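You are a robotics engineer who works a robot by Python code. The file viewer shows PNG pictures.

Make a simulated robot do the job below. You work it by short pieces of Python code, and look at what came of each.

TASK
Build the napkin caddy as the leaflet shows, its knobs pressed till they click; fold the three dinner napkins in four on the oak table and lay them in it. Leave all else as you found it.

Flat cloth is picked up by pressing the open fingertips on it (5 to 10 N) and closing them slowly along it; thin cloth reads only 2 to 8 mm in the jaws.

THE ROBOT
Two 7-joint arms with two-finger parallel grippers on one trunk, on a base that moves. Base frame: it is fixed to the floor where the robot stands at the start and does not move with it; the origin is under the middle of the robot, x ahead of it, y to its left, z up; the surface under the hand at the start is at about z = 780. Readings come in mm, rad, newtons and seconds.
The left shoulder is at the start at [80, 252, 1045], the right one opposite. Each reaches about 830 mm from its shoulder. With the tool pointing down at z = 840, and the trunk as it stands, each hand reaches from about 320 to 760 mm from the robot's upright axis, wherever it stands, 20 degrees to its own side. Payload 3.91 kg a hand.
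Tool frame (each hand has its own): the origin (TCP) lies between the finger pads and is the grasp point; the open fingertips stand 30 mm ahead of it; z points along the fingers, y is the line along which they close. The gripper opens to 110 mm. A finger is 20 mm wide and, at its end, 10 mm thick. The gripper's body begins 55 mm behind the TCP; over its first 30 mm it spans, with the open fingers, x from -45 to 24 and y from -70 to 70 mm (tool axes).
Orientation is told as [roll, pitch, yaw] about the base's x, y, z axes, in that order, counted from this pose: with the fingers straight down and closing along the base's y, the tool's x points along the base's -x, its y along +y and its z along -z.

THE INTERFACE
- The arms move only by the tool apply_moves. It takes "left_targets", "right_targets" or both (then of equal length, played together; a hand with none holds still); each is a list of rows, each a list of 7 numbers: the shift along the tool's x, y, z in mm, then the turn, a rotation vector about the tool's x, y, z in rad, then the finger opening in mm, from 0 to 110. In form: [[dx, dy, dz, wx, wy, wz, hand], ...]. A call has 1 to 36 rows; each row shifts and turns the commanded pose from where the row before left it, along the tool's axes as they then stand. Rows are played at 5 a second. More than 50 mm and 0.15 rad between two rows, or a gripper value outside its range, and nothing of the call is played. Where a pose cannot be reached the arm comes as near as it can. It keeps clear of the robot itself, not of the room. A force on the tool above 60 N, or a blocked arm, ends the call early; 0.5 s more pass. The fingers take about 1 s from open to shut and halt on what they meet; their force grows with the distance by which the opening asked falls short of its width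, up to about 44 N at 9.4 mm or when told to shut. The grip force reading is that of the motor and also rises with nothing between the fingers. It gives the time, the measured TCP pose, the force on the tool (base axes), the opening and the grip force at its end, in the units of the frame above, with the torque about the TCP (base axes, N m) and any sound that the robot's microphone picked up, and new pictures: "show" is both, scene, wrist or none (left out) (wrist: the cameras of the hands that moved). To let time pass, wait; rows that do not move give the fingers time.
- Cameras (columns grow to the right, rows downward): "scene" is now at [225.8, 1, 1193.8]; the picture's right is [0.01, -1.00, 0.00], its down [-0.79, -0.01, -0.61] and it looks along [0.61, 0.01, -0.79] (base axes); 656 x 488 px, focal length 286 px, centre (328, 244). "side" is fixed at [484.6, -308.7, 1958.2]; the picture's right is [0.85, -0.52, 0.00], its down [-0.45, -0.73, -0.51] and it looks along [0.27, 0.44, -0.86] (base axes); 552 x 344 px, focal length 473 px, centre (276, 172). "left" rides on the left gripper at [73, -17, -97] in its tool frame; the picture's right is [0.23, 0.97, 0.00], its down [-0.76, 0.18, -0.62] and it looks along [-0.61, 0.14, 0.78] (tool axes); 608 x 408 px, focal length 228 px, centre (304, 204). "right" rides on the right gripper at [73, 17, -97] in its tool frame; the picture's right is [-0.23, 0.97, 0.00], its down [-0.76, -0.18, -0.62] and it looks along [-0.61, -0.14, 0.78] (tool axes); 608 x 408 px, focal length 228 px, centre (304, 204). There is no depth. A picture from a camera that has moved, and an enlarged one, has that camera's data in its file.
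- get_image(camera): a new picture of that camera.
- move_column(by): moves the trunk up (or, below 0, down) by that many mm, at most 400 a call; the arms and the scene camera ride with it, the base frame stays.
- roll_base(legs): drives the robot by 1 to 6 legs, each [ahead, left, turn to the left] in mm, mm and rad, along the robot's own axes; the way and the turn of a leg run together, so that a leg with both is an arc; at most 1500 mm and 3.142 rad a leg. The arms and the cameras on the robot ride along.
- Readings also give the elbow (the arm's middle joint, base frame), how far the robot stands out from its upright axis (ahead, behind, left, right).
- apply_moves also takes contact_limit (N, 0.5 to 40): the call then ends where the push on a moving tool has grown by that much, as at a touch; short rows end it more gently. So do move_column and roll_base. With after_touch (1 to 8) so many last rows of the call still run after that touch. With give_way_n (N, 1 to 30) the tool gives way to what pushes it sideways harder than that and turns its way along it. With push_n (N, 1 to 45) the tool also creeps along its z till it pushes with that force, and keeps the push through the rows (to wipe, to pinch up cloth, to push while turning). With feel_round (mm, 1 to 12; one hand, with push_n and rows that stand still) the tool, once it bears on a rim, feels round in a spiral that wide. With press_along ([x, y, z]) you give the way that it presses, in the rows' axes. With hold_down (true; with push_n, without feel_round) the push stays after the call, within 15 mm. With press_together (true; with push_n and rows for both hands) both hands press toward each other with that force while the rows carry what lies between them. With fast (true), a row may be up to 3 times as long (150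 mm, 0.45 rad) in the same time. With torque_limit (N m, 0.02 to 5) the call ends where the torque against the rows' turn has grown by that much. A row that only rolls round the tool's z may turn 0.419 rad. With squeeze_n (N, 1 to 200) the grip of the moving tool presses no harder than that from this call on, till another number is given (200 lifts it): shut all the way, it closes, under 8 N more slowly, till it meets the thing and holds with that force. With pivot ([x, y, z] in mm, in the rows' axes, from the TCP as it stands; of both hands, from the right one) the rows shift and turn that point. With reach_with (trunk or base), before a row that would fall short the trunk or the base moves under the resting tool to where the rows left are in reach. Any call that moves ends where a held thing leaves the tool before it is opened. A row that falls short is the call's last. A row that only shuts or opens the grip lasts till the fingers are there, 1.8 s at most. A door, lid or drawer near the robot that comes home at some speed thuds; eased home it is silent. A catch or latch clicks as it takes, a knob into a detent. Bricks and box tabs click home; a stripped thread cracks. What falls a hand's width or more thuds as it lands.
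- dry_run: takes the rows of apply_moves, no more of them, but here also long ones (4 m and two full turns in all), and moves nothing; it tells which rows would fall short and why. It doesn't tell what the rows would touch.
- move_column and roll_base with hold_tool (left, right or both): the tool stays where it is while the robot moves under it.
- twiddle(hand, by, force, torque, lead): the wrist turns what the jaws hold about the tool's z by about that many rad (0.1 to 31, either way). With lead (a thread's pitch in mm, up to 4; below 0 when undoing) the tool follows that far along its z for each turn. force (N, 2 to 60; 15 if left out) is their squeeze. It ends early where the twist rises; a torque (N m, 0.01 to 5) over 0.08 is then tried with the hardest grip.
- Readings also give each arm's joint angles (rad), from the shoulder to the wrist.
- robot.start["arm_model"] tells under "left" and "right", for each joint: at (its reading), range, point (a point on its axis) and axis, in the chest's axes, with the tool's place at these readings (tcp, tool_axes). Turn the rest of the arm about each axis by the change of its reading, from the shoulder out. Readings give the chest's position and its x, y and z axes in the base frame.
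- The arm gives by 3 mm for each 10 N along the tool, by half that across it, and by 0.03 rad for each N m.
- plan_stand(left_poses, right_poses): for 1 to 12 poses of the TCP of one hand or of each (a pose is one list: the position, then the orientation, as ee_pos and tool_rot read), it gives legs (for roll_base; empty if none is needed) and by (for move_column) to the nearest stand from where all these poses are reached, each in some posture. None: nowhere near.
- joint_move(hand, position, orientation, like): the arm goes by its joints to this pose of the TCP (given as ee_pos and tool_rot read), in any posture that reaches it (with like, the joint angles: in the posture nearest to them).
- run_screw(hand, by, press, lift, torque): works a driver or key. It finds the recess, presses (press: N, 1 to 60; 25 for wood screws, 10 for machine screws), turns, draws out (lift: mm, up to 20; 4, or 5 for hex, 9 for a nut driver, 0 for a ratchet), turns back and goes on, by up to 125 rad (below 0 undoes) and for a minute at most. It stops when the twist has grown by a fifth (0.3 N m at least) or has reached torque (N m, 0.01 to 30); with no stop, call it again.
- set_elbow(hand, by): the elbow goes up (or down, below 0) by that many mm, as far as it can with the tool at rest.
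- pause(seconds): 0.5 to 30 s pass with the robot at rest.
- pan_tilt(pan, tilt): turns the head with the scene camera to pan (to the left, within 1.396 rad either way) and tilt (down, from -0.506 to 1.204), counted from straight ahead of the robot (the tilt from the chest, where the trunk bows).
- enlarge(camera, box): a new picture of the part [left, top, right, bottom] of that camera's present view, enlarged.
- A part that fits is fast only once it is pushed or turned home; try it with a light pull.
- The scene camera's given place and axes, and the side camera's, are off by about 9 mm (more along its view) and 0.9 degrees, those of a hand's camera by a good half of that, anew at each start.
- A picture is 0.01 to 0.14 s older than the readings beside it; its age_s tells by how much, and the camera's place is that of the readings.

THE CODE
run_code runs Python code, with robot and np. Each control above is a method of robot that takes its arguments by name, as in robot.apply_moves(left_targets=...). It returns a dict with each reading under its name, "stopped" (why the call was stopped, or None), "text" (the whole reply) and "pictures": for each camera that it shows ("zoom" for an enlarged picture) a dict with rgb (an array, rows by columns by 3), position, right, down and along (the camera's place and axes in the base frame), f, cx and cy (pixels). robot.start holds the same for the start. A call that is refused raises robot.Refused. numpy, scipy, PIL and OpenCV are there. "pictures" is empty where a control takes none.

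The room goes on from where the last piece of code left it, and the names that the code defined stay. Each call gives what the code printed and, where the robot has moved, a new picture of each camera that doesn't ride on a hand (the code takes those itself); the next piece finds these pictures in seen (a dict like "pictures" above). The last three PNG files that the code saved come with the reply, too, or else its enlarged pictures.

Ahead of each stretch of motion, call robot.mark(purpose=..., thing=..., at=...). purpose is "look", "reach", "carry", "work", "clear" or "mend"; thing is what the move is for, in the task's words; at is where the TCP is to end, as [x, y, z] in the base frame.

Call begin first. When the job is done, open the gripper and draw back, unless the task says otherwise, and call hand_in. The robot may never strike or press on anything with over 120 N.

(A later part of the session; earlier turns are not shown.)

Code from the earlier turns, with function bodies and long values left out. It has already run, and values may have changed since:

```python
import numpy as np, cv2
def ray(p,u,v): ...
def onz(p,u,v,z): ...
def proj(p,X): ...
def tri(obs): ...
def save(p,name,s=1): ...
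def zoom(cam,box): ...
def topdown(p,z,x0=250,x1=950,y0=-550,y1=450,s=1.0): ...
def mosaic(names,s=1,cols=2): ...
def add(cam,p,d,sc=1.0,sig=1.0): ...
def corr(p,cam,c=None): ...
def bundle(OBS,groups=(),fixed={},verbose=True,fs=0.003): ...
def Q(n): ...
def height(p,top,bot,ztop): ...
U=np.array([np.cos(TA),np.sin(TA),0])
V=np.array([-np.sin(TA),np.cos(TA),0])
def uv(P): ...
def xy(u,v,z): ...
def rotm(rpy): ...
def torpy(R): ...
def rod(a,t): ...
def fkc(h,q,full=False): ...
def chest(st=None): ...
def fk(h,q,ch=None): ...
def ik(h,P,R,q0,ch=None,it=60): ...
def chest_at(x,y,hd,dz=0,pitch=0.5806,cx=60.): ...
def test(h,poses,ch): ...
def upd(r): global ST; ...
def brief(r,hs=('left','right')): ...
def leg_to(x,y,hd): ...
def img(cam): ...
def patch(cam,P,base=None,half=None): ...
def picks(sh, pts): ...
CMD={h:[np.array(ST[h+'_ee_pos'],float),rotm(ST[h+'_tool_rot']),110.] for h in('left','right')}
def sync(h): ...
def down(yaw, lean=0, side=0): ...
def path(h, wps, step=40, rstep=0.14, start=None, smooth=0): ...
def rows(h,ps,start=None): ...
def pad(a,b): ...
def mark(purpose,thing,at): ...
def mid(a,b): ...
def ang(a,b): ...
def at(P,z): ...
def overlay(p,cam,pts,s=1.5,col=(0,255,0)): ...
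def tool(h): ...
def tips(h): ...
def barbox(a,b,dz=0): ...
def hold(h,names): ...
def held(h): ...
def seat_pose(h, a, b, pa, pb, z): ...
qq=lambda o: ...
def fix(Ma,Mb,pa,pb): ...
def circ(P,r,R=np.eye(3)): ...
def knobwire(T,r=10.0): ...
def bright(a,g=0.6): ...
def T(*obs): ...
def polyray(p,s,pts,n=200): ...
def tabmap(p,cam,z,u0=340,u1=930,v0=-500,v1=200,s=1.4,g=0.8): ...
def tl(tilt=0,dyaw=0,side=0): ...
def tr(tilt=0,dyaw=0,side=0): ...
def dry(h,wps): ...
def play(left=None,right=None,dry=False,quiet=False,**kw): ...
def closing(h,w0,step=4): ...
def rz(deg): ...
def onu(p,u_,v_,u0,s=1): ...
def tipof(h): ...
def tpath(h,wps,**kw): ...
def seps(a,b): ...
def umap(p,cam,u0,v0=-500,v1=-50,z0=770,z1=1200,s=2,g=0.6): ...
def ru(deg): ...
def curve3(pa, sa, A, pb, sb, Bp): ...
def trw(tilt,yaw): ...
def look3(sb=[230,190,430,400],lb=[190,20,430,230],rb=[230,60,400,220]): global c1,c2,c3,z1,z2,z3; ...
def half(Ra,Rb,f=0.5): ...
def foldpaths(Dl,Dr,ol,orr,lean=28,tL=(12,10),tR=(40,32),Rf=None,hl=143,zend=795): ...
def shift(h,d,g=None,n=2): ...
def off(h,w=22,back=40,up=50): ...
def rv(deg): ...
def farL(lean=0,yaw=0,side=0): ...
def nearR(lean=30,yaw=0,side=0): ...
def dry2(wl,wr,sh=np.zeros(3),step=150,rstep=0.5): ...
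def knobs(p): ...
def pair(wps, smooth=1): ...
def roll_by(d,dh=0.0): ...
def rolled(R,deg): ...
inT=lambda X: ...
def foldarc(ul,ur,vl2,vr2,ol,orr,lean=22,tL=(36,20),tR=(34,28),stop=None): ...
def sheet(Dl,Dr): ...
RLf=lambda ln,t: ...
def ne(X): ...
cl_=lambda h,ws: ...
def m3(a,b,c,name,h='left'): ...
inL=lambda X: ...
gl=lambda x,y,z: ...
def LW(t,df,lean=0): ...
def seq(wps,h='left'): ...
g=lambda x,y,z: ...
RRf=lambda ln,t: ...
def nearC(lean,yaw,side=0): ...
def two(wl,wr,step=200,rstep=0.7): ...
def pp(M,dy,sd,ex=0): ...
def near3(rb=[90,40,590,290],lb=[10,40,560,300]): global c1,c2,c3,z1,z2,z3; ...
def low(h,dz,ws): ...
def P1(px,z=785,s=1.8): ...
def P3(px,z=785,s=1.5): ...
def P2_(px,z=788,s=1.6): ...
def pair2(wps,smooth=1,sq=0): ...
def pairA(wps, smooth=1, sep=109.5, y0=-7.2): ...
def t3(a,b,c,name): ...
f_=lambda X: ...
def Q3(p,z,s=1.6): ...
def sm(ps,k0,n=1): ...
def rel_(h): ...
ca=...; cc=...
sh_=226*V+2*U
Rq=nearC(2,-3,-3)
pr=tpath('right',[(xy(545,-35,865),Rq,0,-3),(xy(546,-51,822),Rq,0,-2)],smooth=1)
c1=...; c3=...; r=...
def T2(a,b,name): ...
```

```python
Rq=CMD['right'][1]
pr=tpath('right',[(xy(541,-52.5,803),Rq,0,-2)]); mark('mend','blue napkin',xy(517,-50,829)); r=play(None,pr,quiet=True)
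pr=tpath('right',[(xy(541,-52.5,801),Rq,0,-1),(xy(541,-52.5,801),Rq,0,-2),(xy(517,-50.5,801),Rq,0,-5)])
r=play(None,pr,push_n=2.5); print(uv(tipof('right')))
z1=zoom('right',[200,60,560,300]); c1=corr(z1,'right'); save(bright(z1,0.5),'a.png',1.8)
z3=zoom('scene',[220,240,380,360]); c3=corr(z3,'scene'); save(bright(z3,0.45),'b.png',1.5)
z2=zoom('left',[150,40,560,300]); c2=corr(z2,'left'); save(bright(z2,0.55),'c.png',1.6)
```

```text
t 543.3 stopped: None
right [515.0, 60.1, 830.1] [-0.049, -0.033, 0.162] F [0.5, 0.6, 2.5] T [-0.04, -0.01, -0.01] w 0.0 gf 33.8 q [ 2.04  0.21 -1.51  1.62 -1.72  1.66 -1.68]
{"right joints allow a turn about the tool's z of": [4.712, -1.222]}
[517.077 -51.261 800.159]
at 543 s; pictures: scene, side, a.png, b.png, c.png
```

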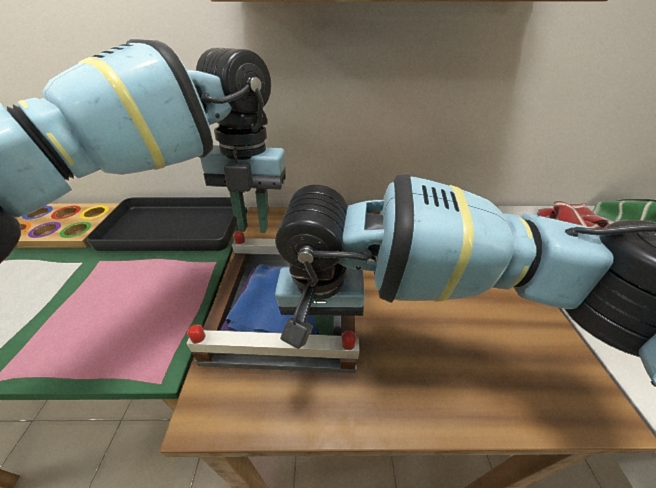

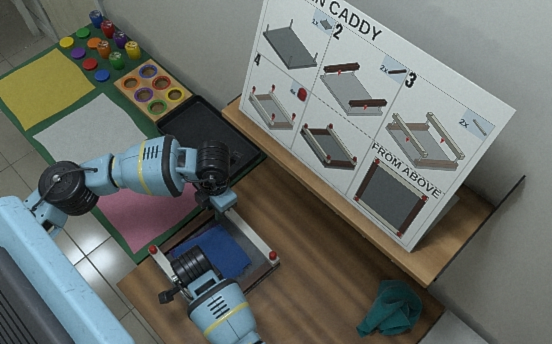

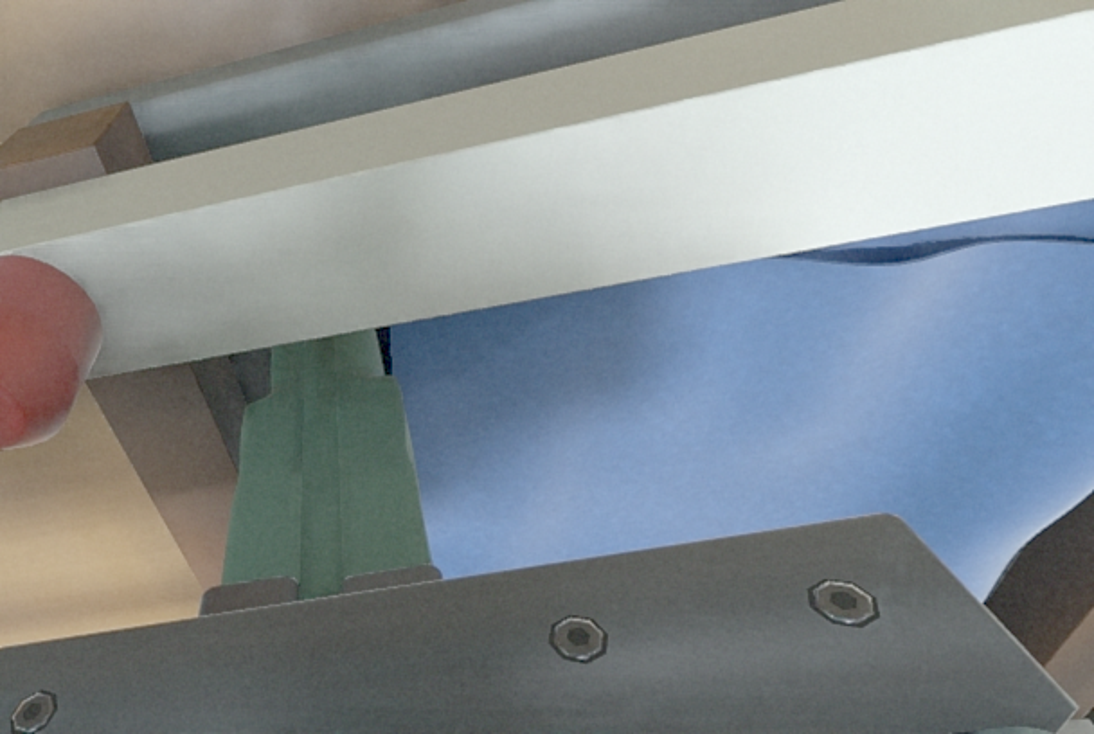

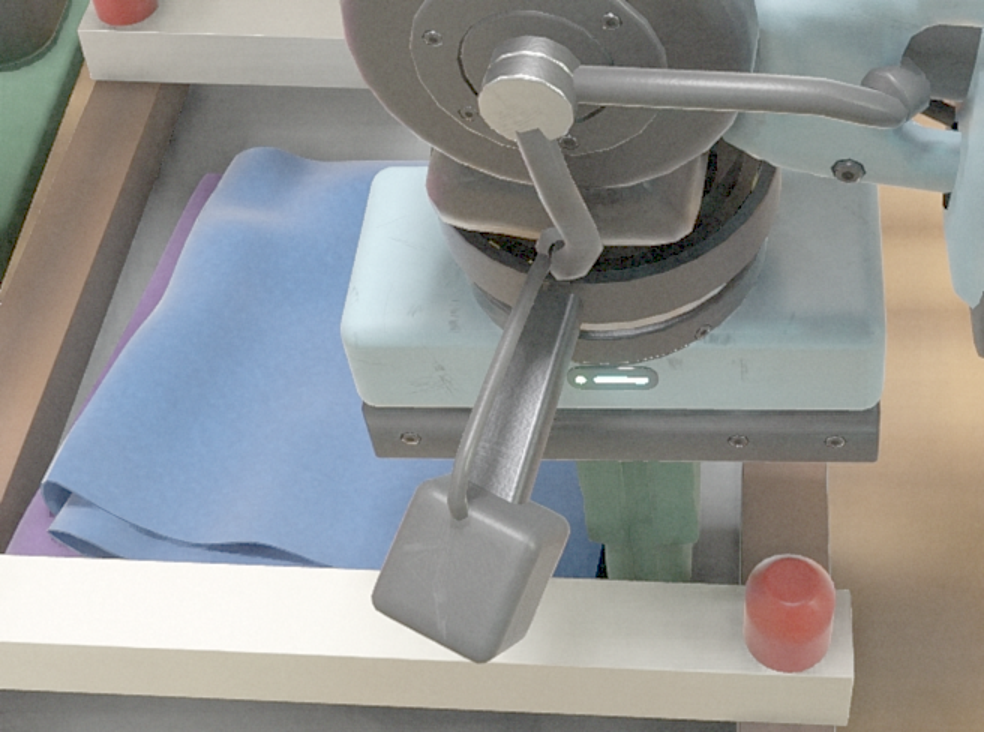

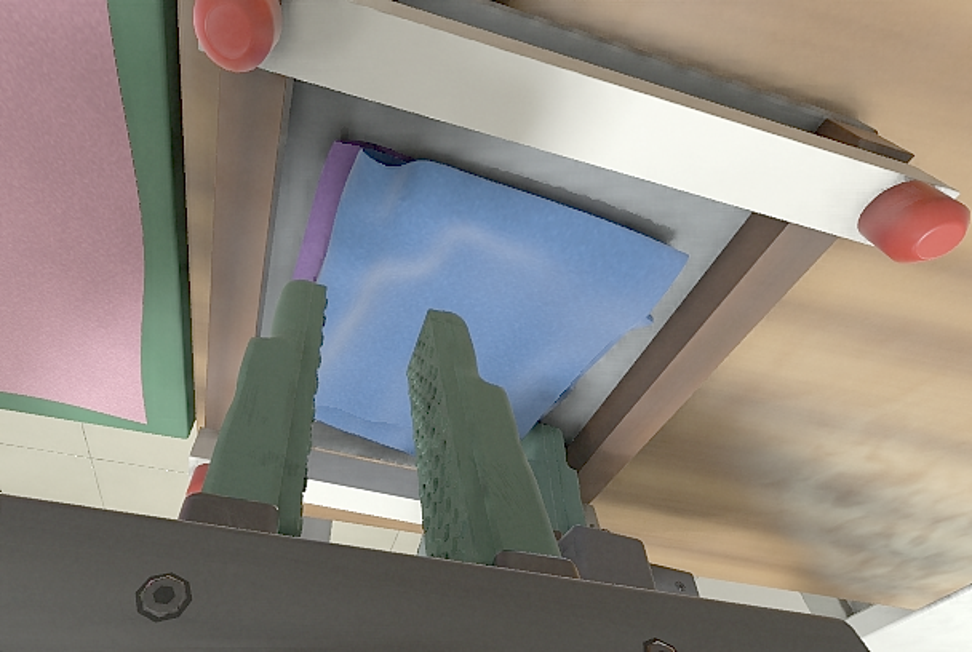

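```python
for nm_,p,z_ in (('ridge far',(362,150),812),('purple far',(334,142),806),('crease top',(688,255),808),('bottom far',(653,320),803)): print(nm_,P2_(p,z_))
print('ridge near',P3((46,485),813),'inner',P3((50,532),811),'ridge far',P3((245,152),815))
zs=zoom('side',[170,195,290,295]); save(bright(zs,0.5),'b.png',1.8); cs=corr(zs,'side')
zc=zoom('left',[250,180,460,290]); save(bright(zc,0.5),'c.png',1.6); cc=corr(zc,'left')
print(knobs(img('scene')).round(0).tolist())
```

```text
ridge far [661.  84. 812.]
purple far [659.  95. 806.]
crease top [646. -60. 808.]
bottom far [610. -67. 803.]
ridge near [535. 115. 813.] inner [522. 111. 811.] ridge far [658.  84. 815.]
[[696.0, 125.0, 852.0], [485.0, 135.0, 852.0], [475.0, -77.0, 852.0]]
at 543 s; pictures: b.png, c.png
```

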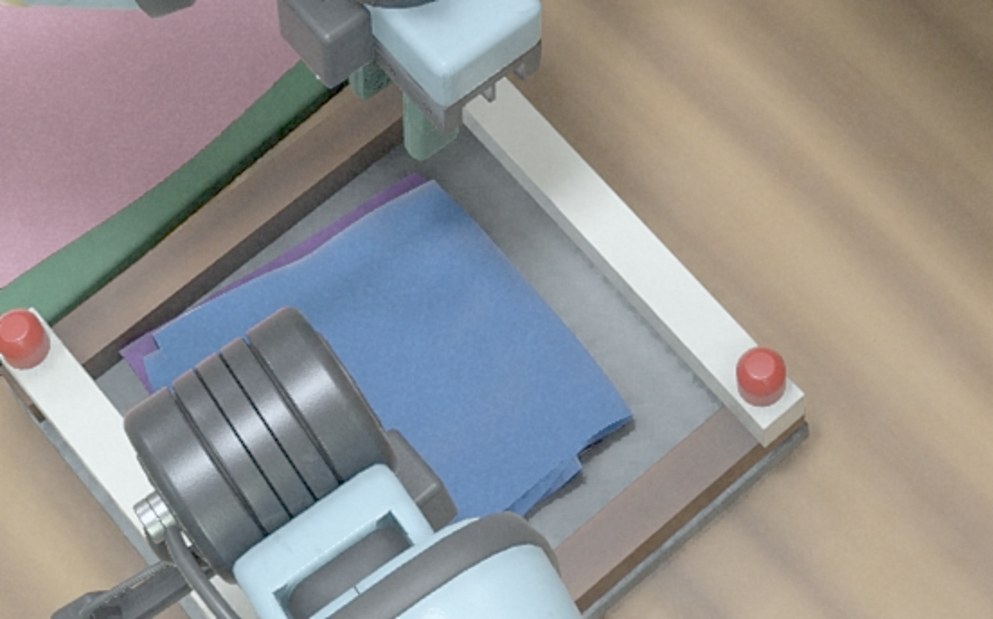

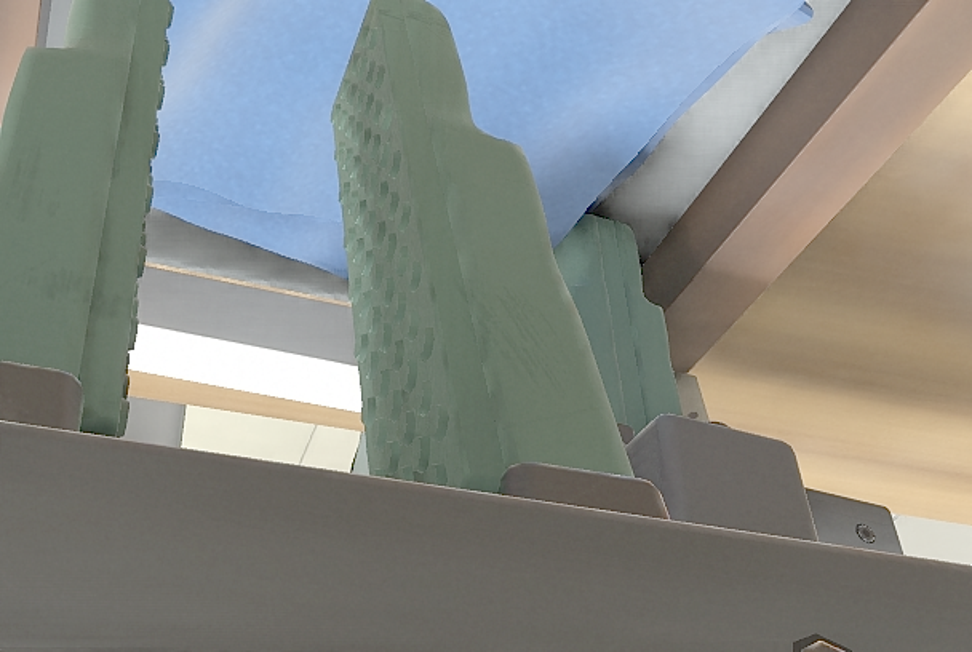

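```python
Rq=CMD['right'][1]; t_=tipof('right')
pr=tpath('right',[(at(xy(547,-51.5,0),t_[2]),Rq,0,-6)])
mark('mend','blue napkin',pr[-1][0]); r=play(None,pr,push_n=2.5); print(uv(tipof('right')))
z1=zoom('right',[200,60,560,300]); c1=corr(z1,'right'); save(bright(z1,0.5),'a.png',1.8)
z3=zoom('scene',[220,240,380,360]); c3=corr(z3,'scene'); save(bright(z3,0.45),'b.png',1.5)
z2=zoom('left',[150,40,560,300]); c2=corr(z2,'left'); save(bright(z2,0.55),'c.png',1.6)
```

```text
t 544.8 stopped: None
right [543.8, 66.6, 829.7] [-0.049, -0.031, 0.162] F [-1.1, -0.3, 2.6] T [0.03, -0.04, 0.01] w 0.0 gf 33.9 q [ 2.05  0.18 -1.5   1.49 -1.72  1.65 -1.78]
{"right joints allow a turn about the tool's z of": [4.887, -1.222]}
[546.6   -50.968 799.759]
at 545 s; pictures: scene, side, a.png, b.png, c.png
```

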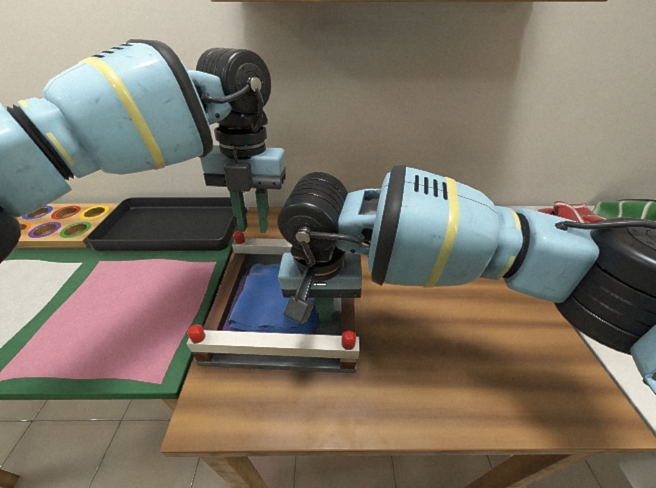

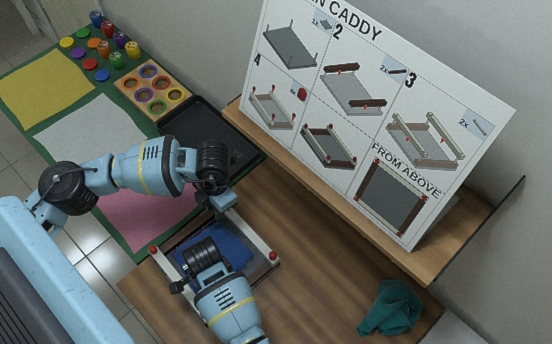

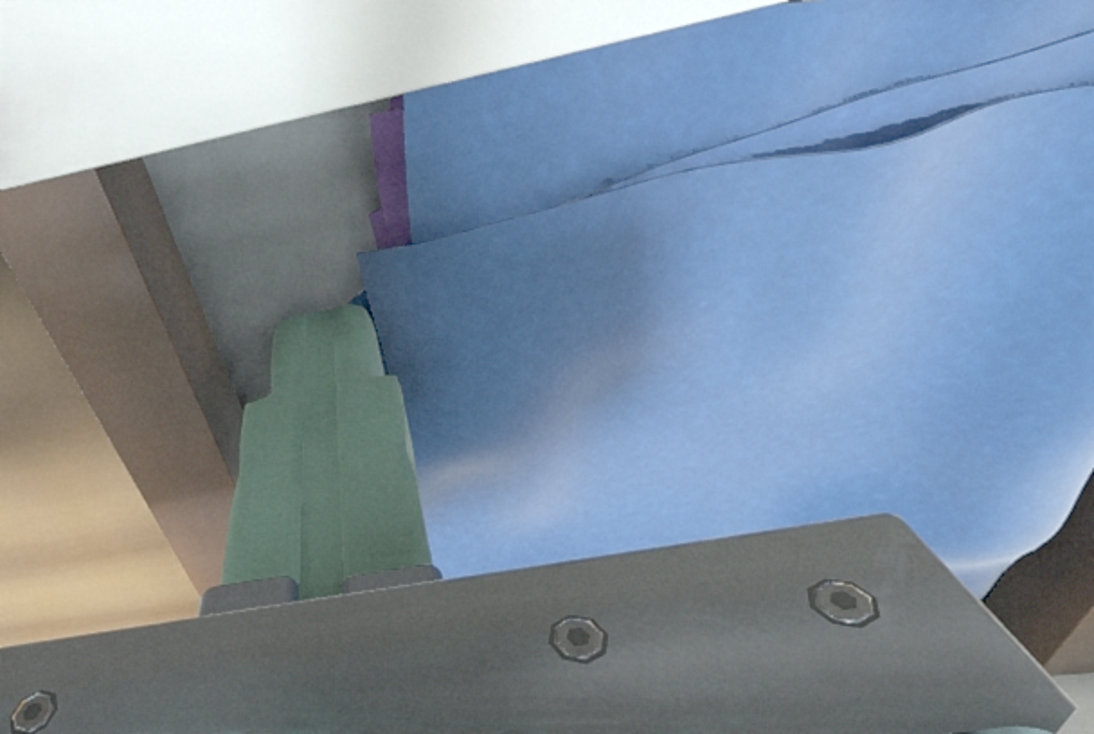

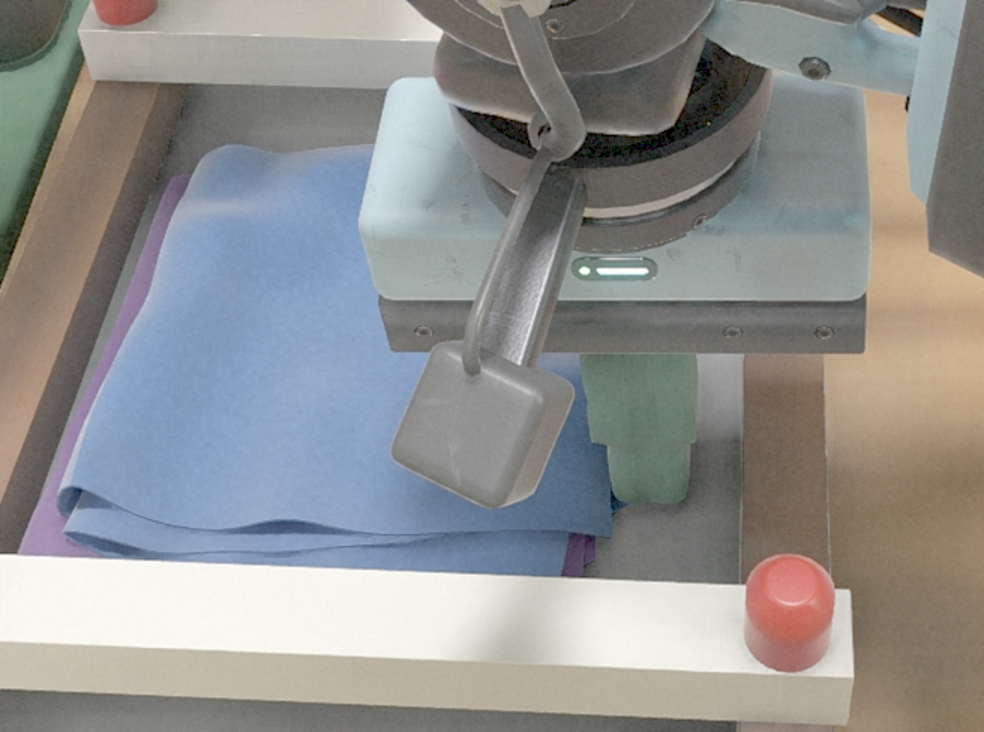

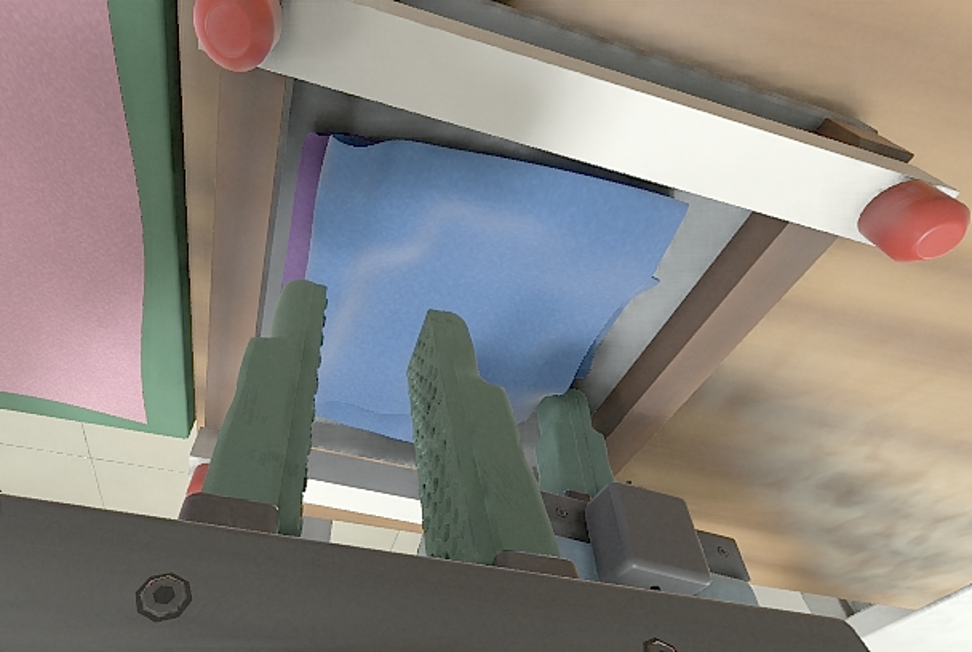

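```python
Rq=CMD['right'][1]; t_=tipof('right')
pr=tpath('right',[(t_-8*U+[0,0,-0.5],Rq,0,-2),(t_-8*U+[0,0,25],Rq,0,-2),(xy(560,-110,905),nearC(10,-4),52,-4)])
mark('clear','blue napkin',pr[-1][0]); r=play(None,pr,dry=True)
if 'every row' in r['text']:
    r=play(None,pr,quiet=True)
    z3=zoom('scene',[200,230,380,370]); c3=corr(z3,'scene'); save(bright(z3,0.45),'a.png',1.5)
    zs=zoom('side',[140,190,290,320]); save(bright(zs,0.5),'b.png',1.8)
    mark('reach','teal napkin',xy(560,-336,935)); r=roll_by(-226*V-2*U)
    print(uv(tipof('left')),uv(tipof('right')))
    z1=zoom('right',[150,150,480,330]); c1=corr(z1,'right'); save(bright(z1,0.5),'c.png',1.5)
```

```text
8 rows every row is in reach
None None stand [  20.5 -276.1    0. ] 0.46
[ 646.233 -147.793  909.364] [ 558.209 -334.068  903.948]
at 550 s; pictures: scene, side, a.png, b.png, c.png
```

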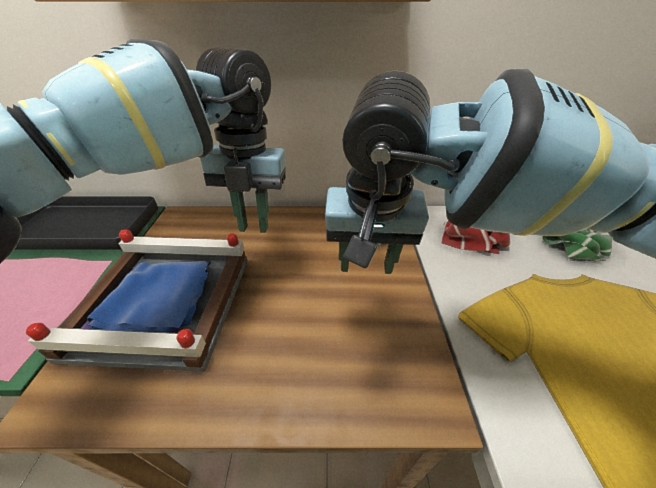

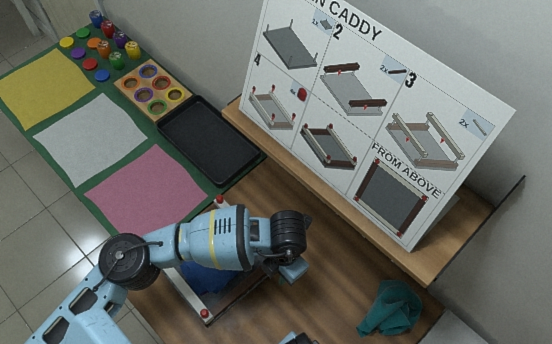

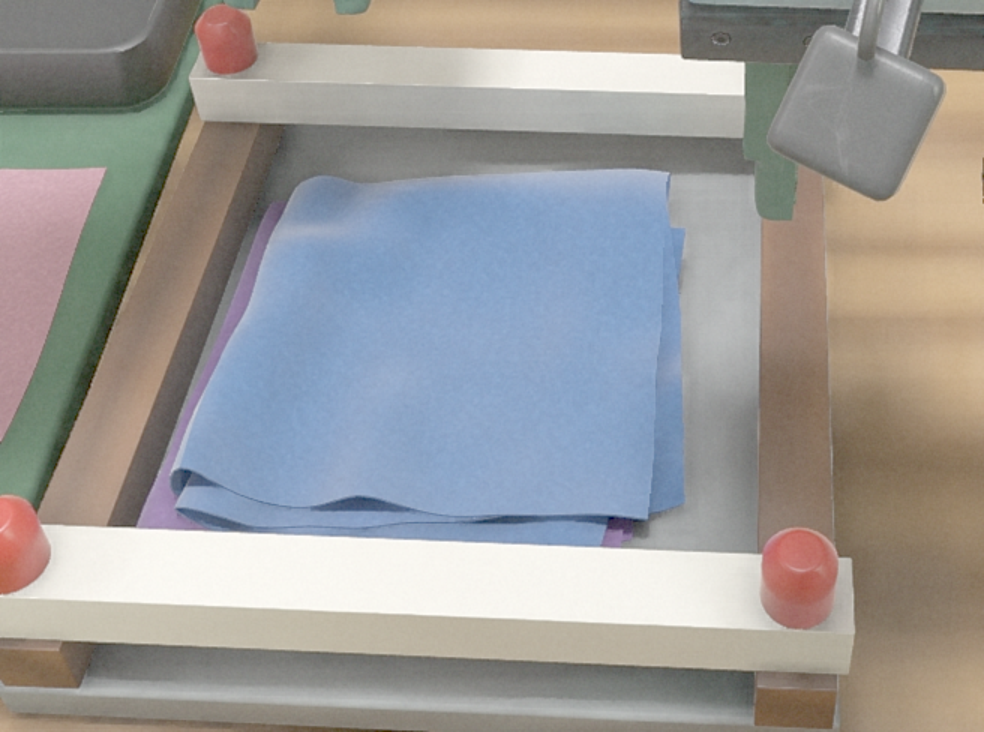

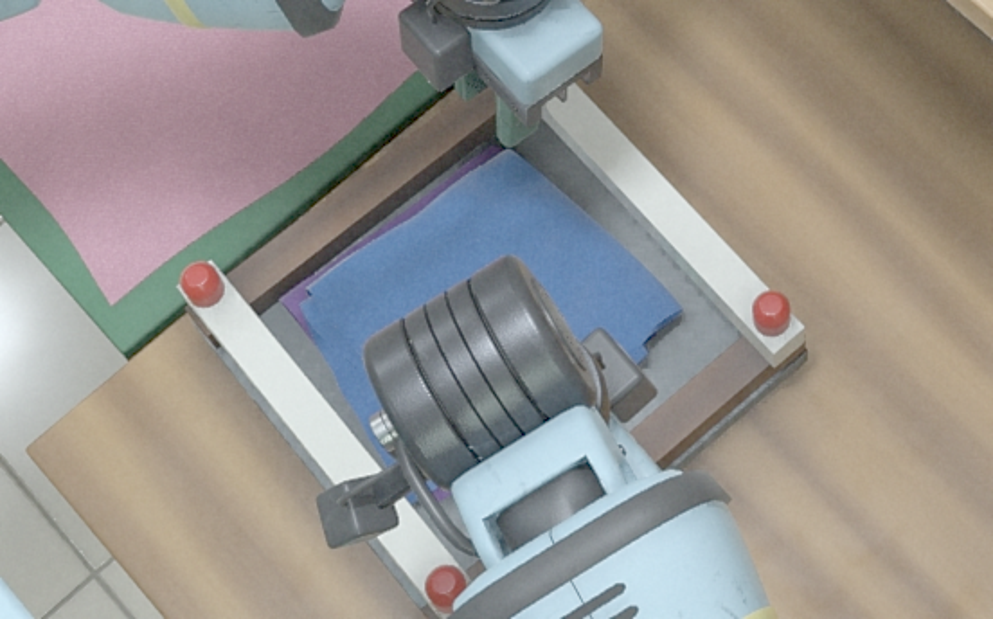

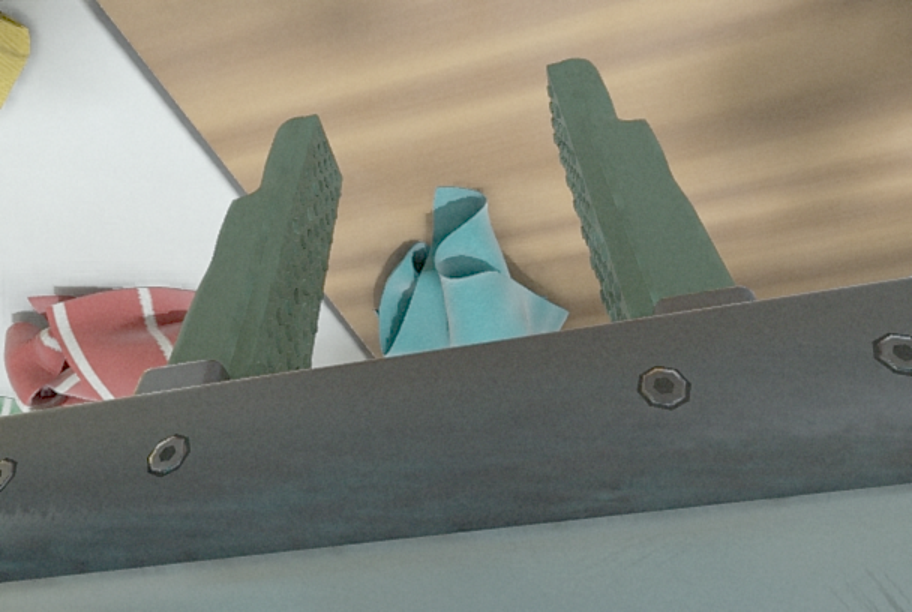

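```python
RL_=CMD['left'][1]; RLw=tl(95); Rq=nearC(14,-8)
wl=[(xy(600,-95,950),half(RL_,RLw,0.4),30,-6),(xy(490,-120,955),RLw,30,-10)]
wr=[(xy(670,-356,868),Rq,54,-6),(xy(711,-362,820),Rq,54,-4)]
pl=tpath('left',wl,smooth=2,rstep=0.147); pr=tpath('right',wr,smooth=2); print(len(pl),len(pr))
r=play(pl,pr,dry=True)
if 'every row' in r['text']:
    mark('reach','teal napkin',pr[-1][0]); r=play(pl,pr)
    z1=zoom('right',[190,90,450,290]); c1=corr(z1,'right'); save(bright(z1,0.5),'a.png',1.8)
    zs=zoom('side',[325,268,435,344]); save(bright(zs,0.55),'b.png',1.6); cs=corr(zs,'side')
```

```text
16 10
16 rows every row is in reach
t 554.3 stopped: None
left [498.6, 15.1, 952.3] [-3.121, 1.48, -1.335] F [0.3, 0.0, 0.0] T [0.0, 0.0, -0.01] w 30.3 gf 0.1 q [ 1.22  1.03 -0.69  1.88 -0.4   0.95 -1.46]
right [763.9, -205.3, 848.9] [0.005, -0.241, 0.068] F [-0.3, 0.1, 0.0] T [-0.02, -0.04, 0.0] w 55.1 gf 0.0 q [ 2.09  0.22 -1.48  1.06 -1.86  1.47 -2.14]
{"left joints allow a turn about the tool's z of": [2.094, -5.236], "right joints allow a turn about the tool's z of": [5.411, -0.873]}
at 554 s; pictures: scene, side, a.png, b.png
```

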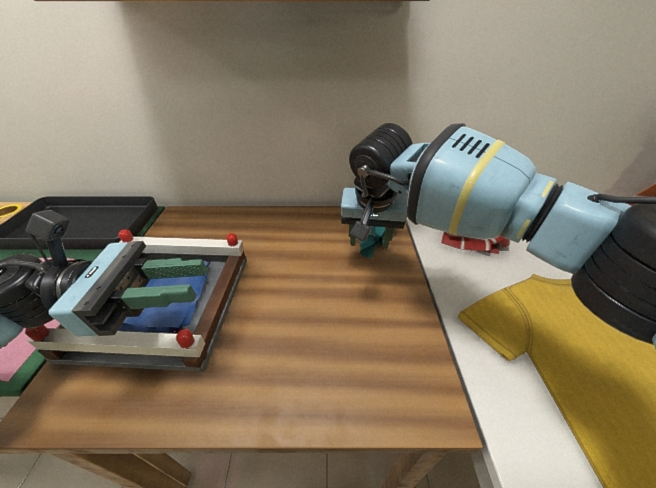

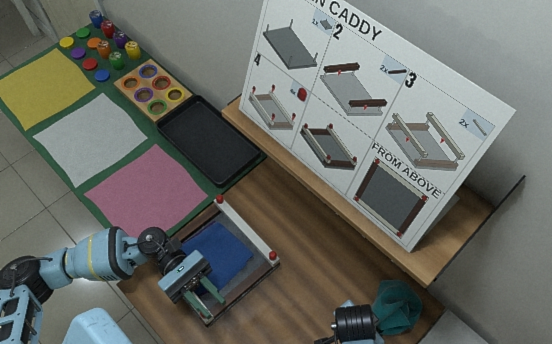

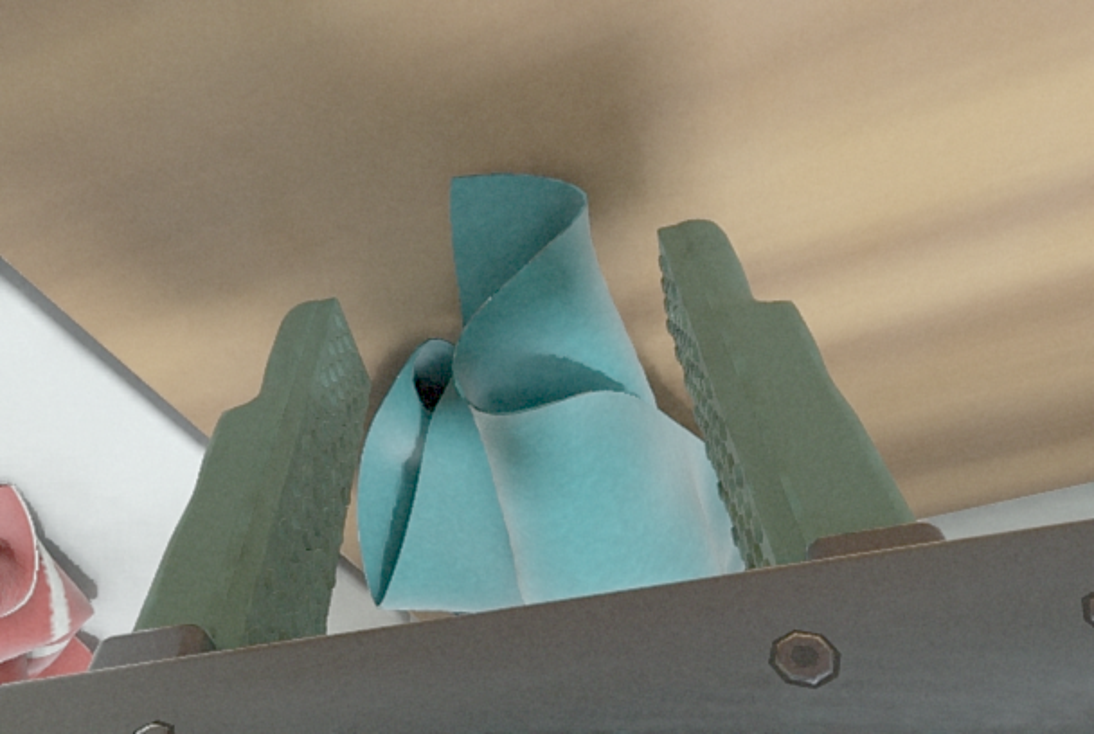

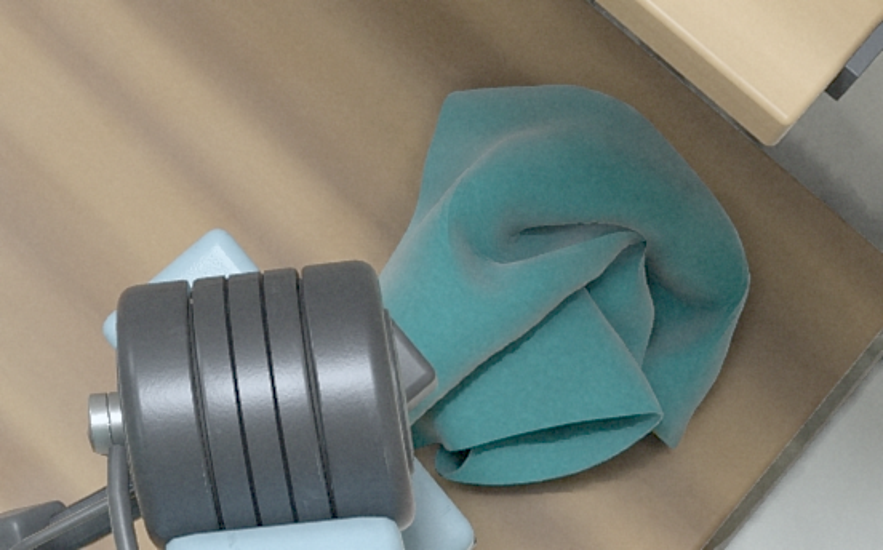

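```python
print(P1((451,178),784),P1((586,195),788),P1((320,300),818),P1((680,222),818))
Rq=CMD['right'][1]
pr=tpath('right',[(xy(717,-358.5,791),Rq,54,-3)]); mark('reach','teal napkin',pr[-1][0]+[0,0,-5]); r=play(None,pr,quiet=True)
r=play(None,low('right',-3,[54,54,54,42,30,18,0,0]),push_n=5); print(uv(tipof('right')))
z1=zoom('right',[220,110,420,260]); c1=corr(z1,'right'); save(bright(z1,0.5),'a.png',1.6)
```

```text
[ 709. -365.  784.] [ 721. -340.  788.] [ 700. -388.  818.] [ 709. -325.  818.]
t 558.3 stopped: None
right [770.0, -199.1, 811.5] [0.002, -0.246, 0.072] F [-2.6, 1.8, 6.4] T [0.04, 0.07, 0.02] w 1.7 gf 34.8 q [ 2.04  0.18 -1.51  0.98 -1.89  1.4  -2.17]
{'left_mean force': [0.17, -0.18, -0.26], 'right_mean force': [-0.68, 2.75, 3.97], "right joints allow a turn about the tool's z of": [5.411, -0.873]}
[ 718.034 -357.713  782.391]
at 558 s; pictures: scene, side, a.png
```

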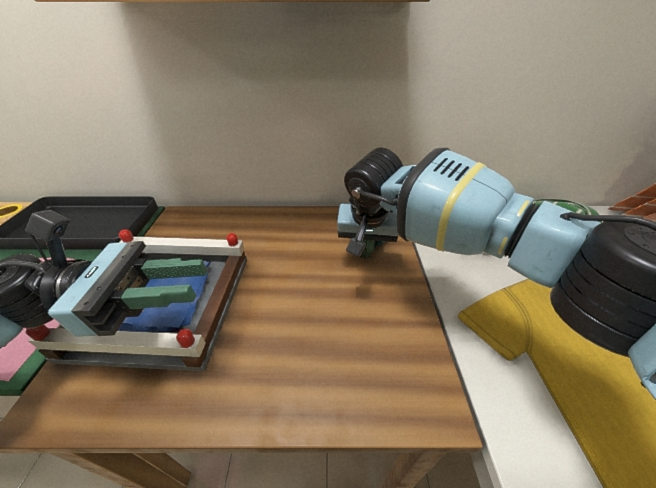

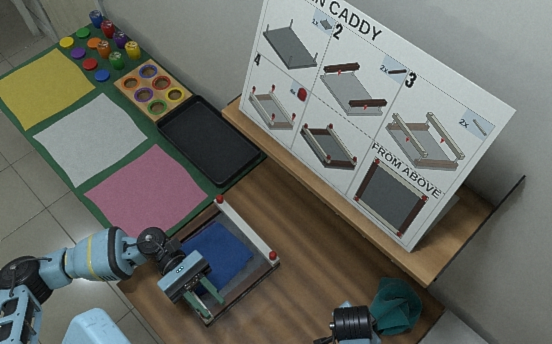

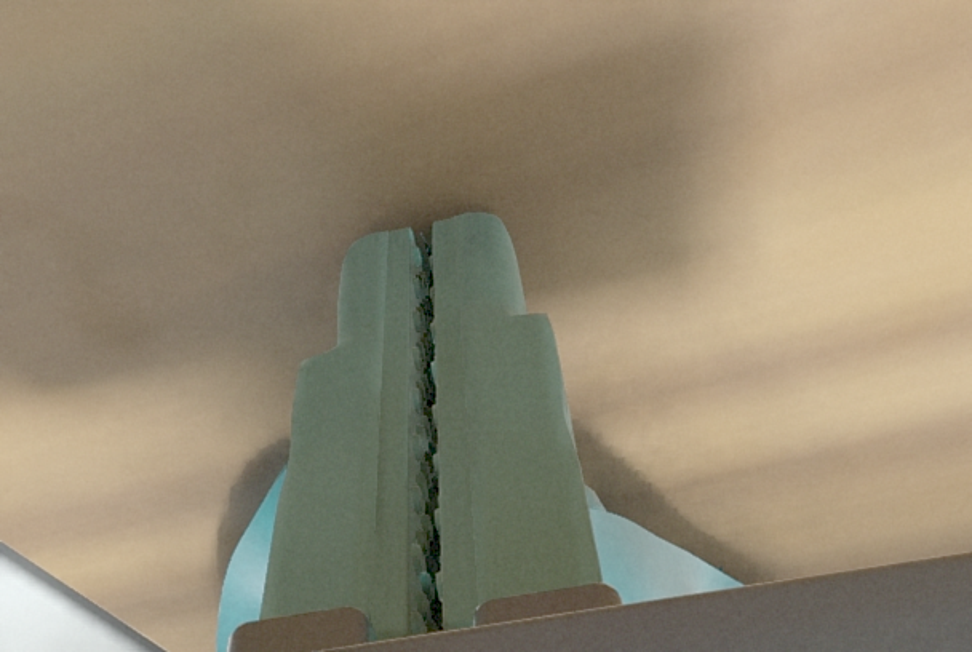

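```python
Rq=CMD['right'][1]; Rh=nearC(6,-30,4)
wr=[(xy(700,-354,835),Rq,0,-2),(xy(600,-325,985),half(Rq,Rh,0.3),0,-6),(xy(520,-295,1130),half(Rq,Rh,0.7),0,-6),(xy(490,-290,1205),Rh,0,-4)]
pr=tpath('right',wr,smooth=2); r=play(None,pr,dry=True)
if 'every row' in r['text']:
    mark('carry','teal napkin',pr[-1][0]); r=play(None,pr)
    r=upd(robot.pause(seconds=3))
    look3([220,40,460,400],[120,0,500,300],[150,20,470,260])
```

```text
18 rows every row is in reach
t 562.4 stopped: None
right [538.0, -182.5, 1232.9] [0.07, -0.101, -0.319] F [-0.3, -0.3, -0.5] T [0.02, -0.03, 0.04] w 1.7 gf 34.6 q [ 2.85  0.11 -1.38  1.12 -1.12  2.01 -1.43]
{"right joints allow a turn about the tool's z of": [4.363, -1.571]}
at 565 s; pictures: scene, side, a.png, b.png, c.png
```

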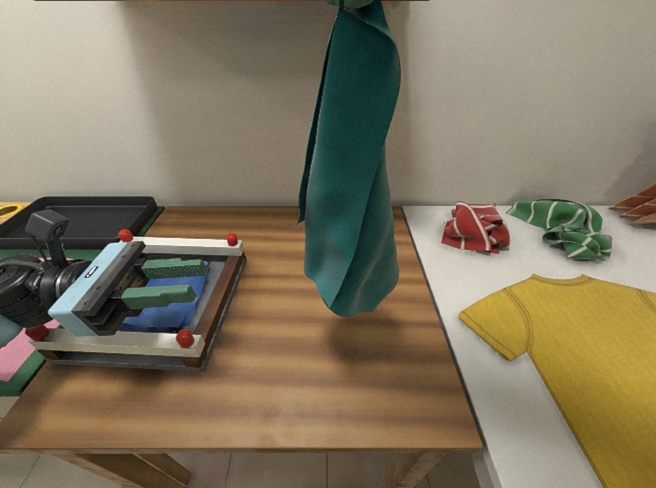

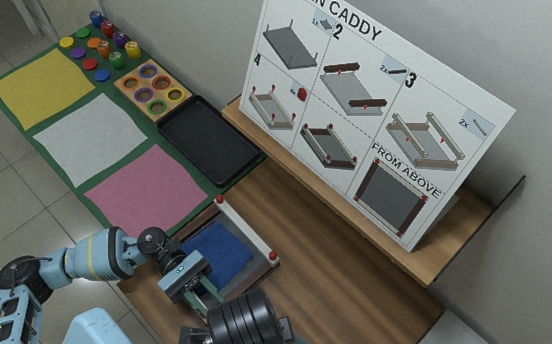

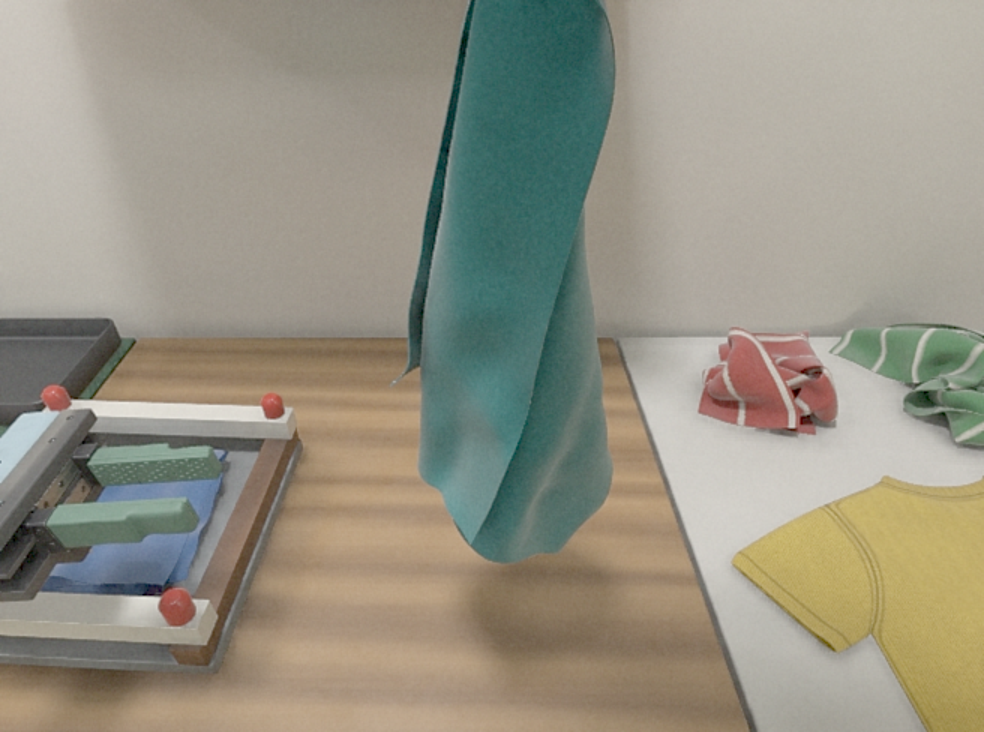

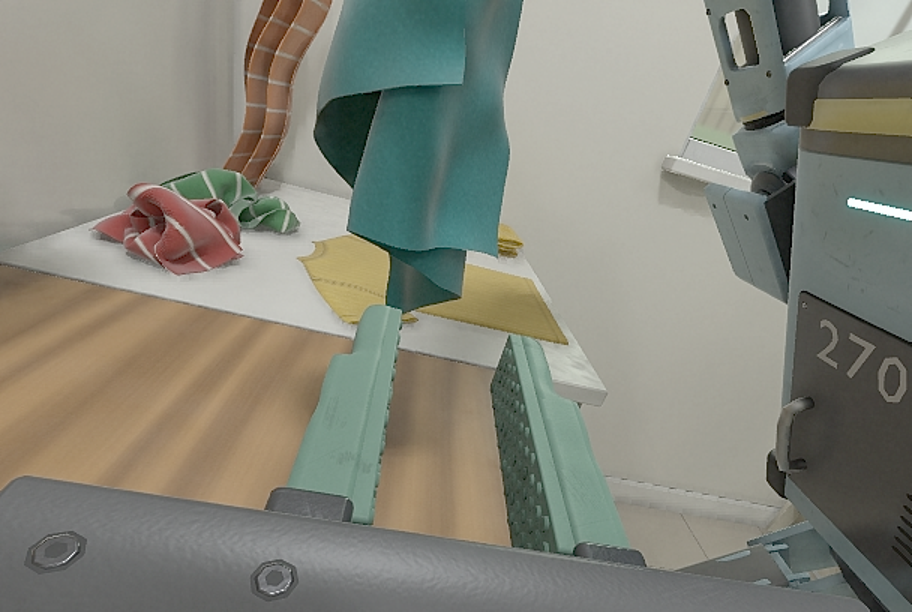

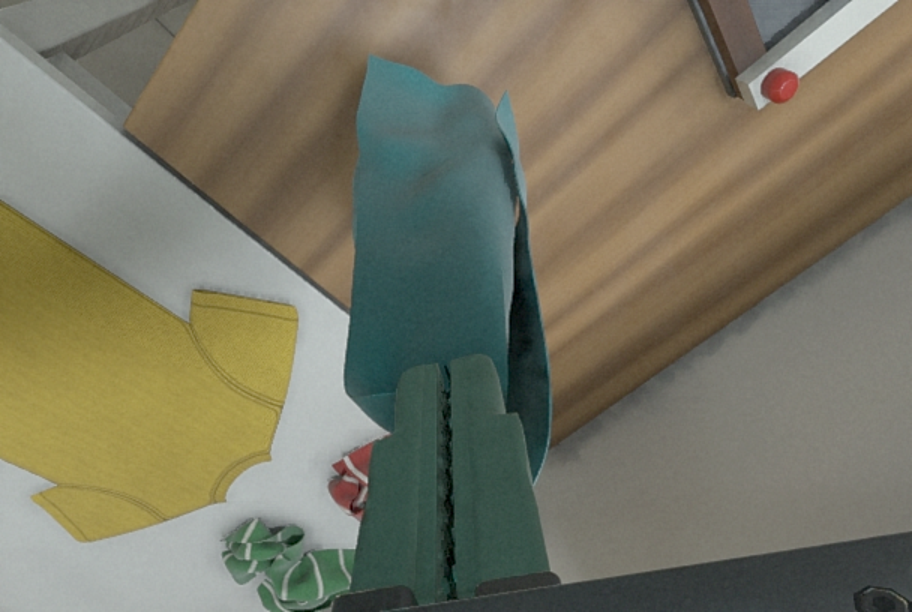

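```python
K1=t3((391,386),(463,84),(505,90),'K1')
K2=t3((473,541),(497,254),(370,55),'K2')
print('K1 bottom'); E=curve3(c2,1.5,[(445,85),(420,86),(380,91),(340,97)],c3,1.5,[(391,386),(402,376),(412,366),(420,368),(450,360),(480,350)])
print('K1 up'); E=curve3(c2,1.5,[(464,60),(466,30),(467,3)],c3,1.5,[(391,386),(408,368),(408,330),(412,290),(425,220),(440,140)])
print('K2 up'); E=curve3(c3,1.5,[(485,515),(505,470),(530,400),(550,320)],c2,1.5,[(497,254),(502,200),(510,150),(503,110),(510,60),(520,0)])
print('K2 bottom'); E=curve3(c3,1.5,[(460,525),(443,495),(425,480)],c2,1.5,[(497,254),(460,248),(420,250),(385,246),(348,228)])
za=zoom('scene',[270,170,340,260]); save(bright(za,0.5),'a.png',1.4)
zb=zoom('left',[240,10,380,110]); save(bright(zb,0.5),'b.png',1.4)
zc=zoom('right',[260,30,370,140]); save(bright(zc,0.5),'c.png',1.4)
```

```text
K1 sl[ 497.1 -234.4 1024.7]e1.5 sr[ 502.8 -233.9 1018.5]e0.6 lr[ 499.4 -234.5 1026.2]e1.5
K2 sl[ 454.3 -276.8  952.3]e0.9 sr[ 459.  -276.3  944.7]e0.3 lr[ 456.7 -274.8  953.6]e1.3
K1 bottom
(445, 85) [ 505. -240. 1024.] 0.0
(420, 86) [ 516. -250. 1021.] 0.0
(380, 91) [ 535. -271. 1015.] 0.0
(340, 97) [ 555. -280. 1007.] 1.1
K1 up
(464, 60) [ 499. -243. 1035.] 0.1
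(466, 30) [ 501. -244. 1044.] 0.0
(467, 3) [ 503. -244. 1053.] 0.1
K2 up
(485, 515) [ 458. -282.  969.] 0.0
(505, 470) [ 461. -292.  999.] 0.0
(530, 400) [ 472. -302. 1035.] 0.0
(550, 320) [ 477. -309. 1072.] 2.1
K2 bottom
(460, 525) [ 463. -269.  954.] 0.0
(443, 495) [ 485. -259.  954.] 0.0
(425, 480) [ 497. -248.  953.] 0.0
at 565 s; pictures: a.png, b.png, c.png
```

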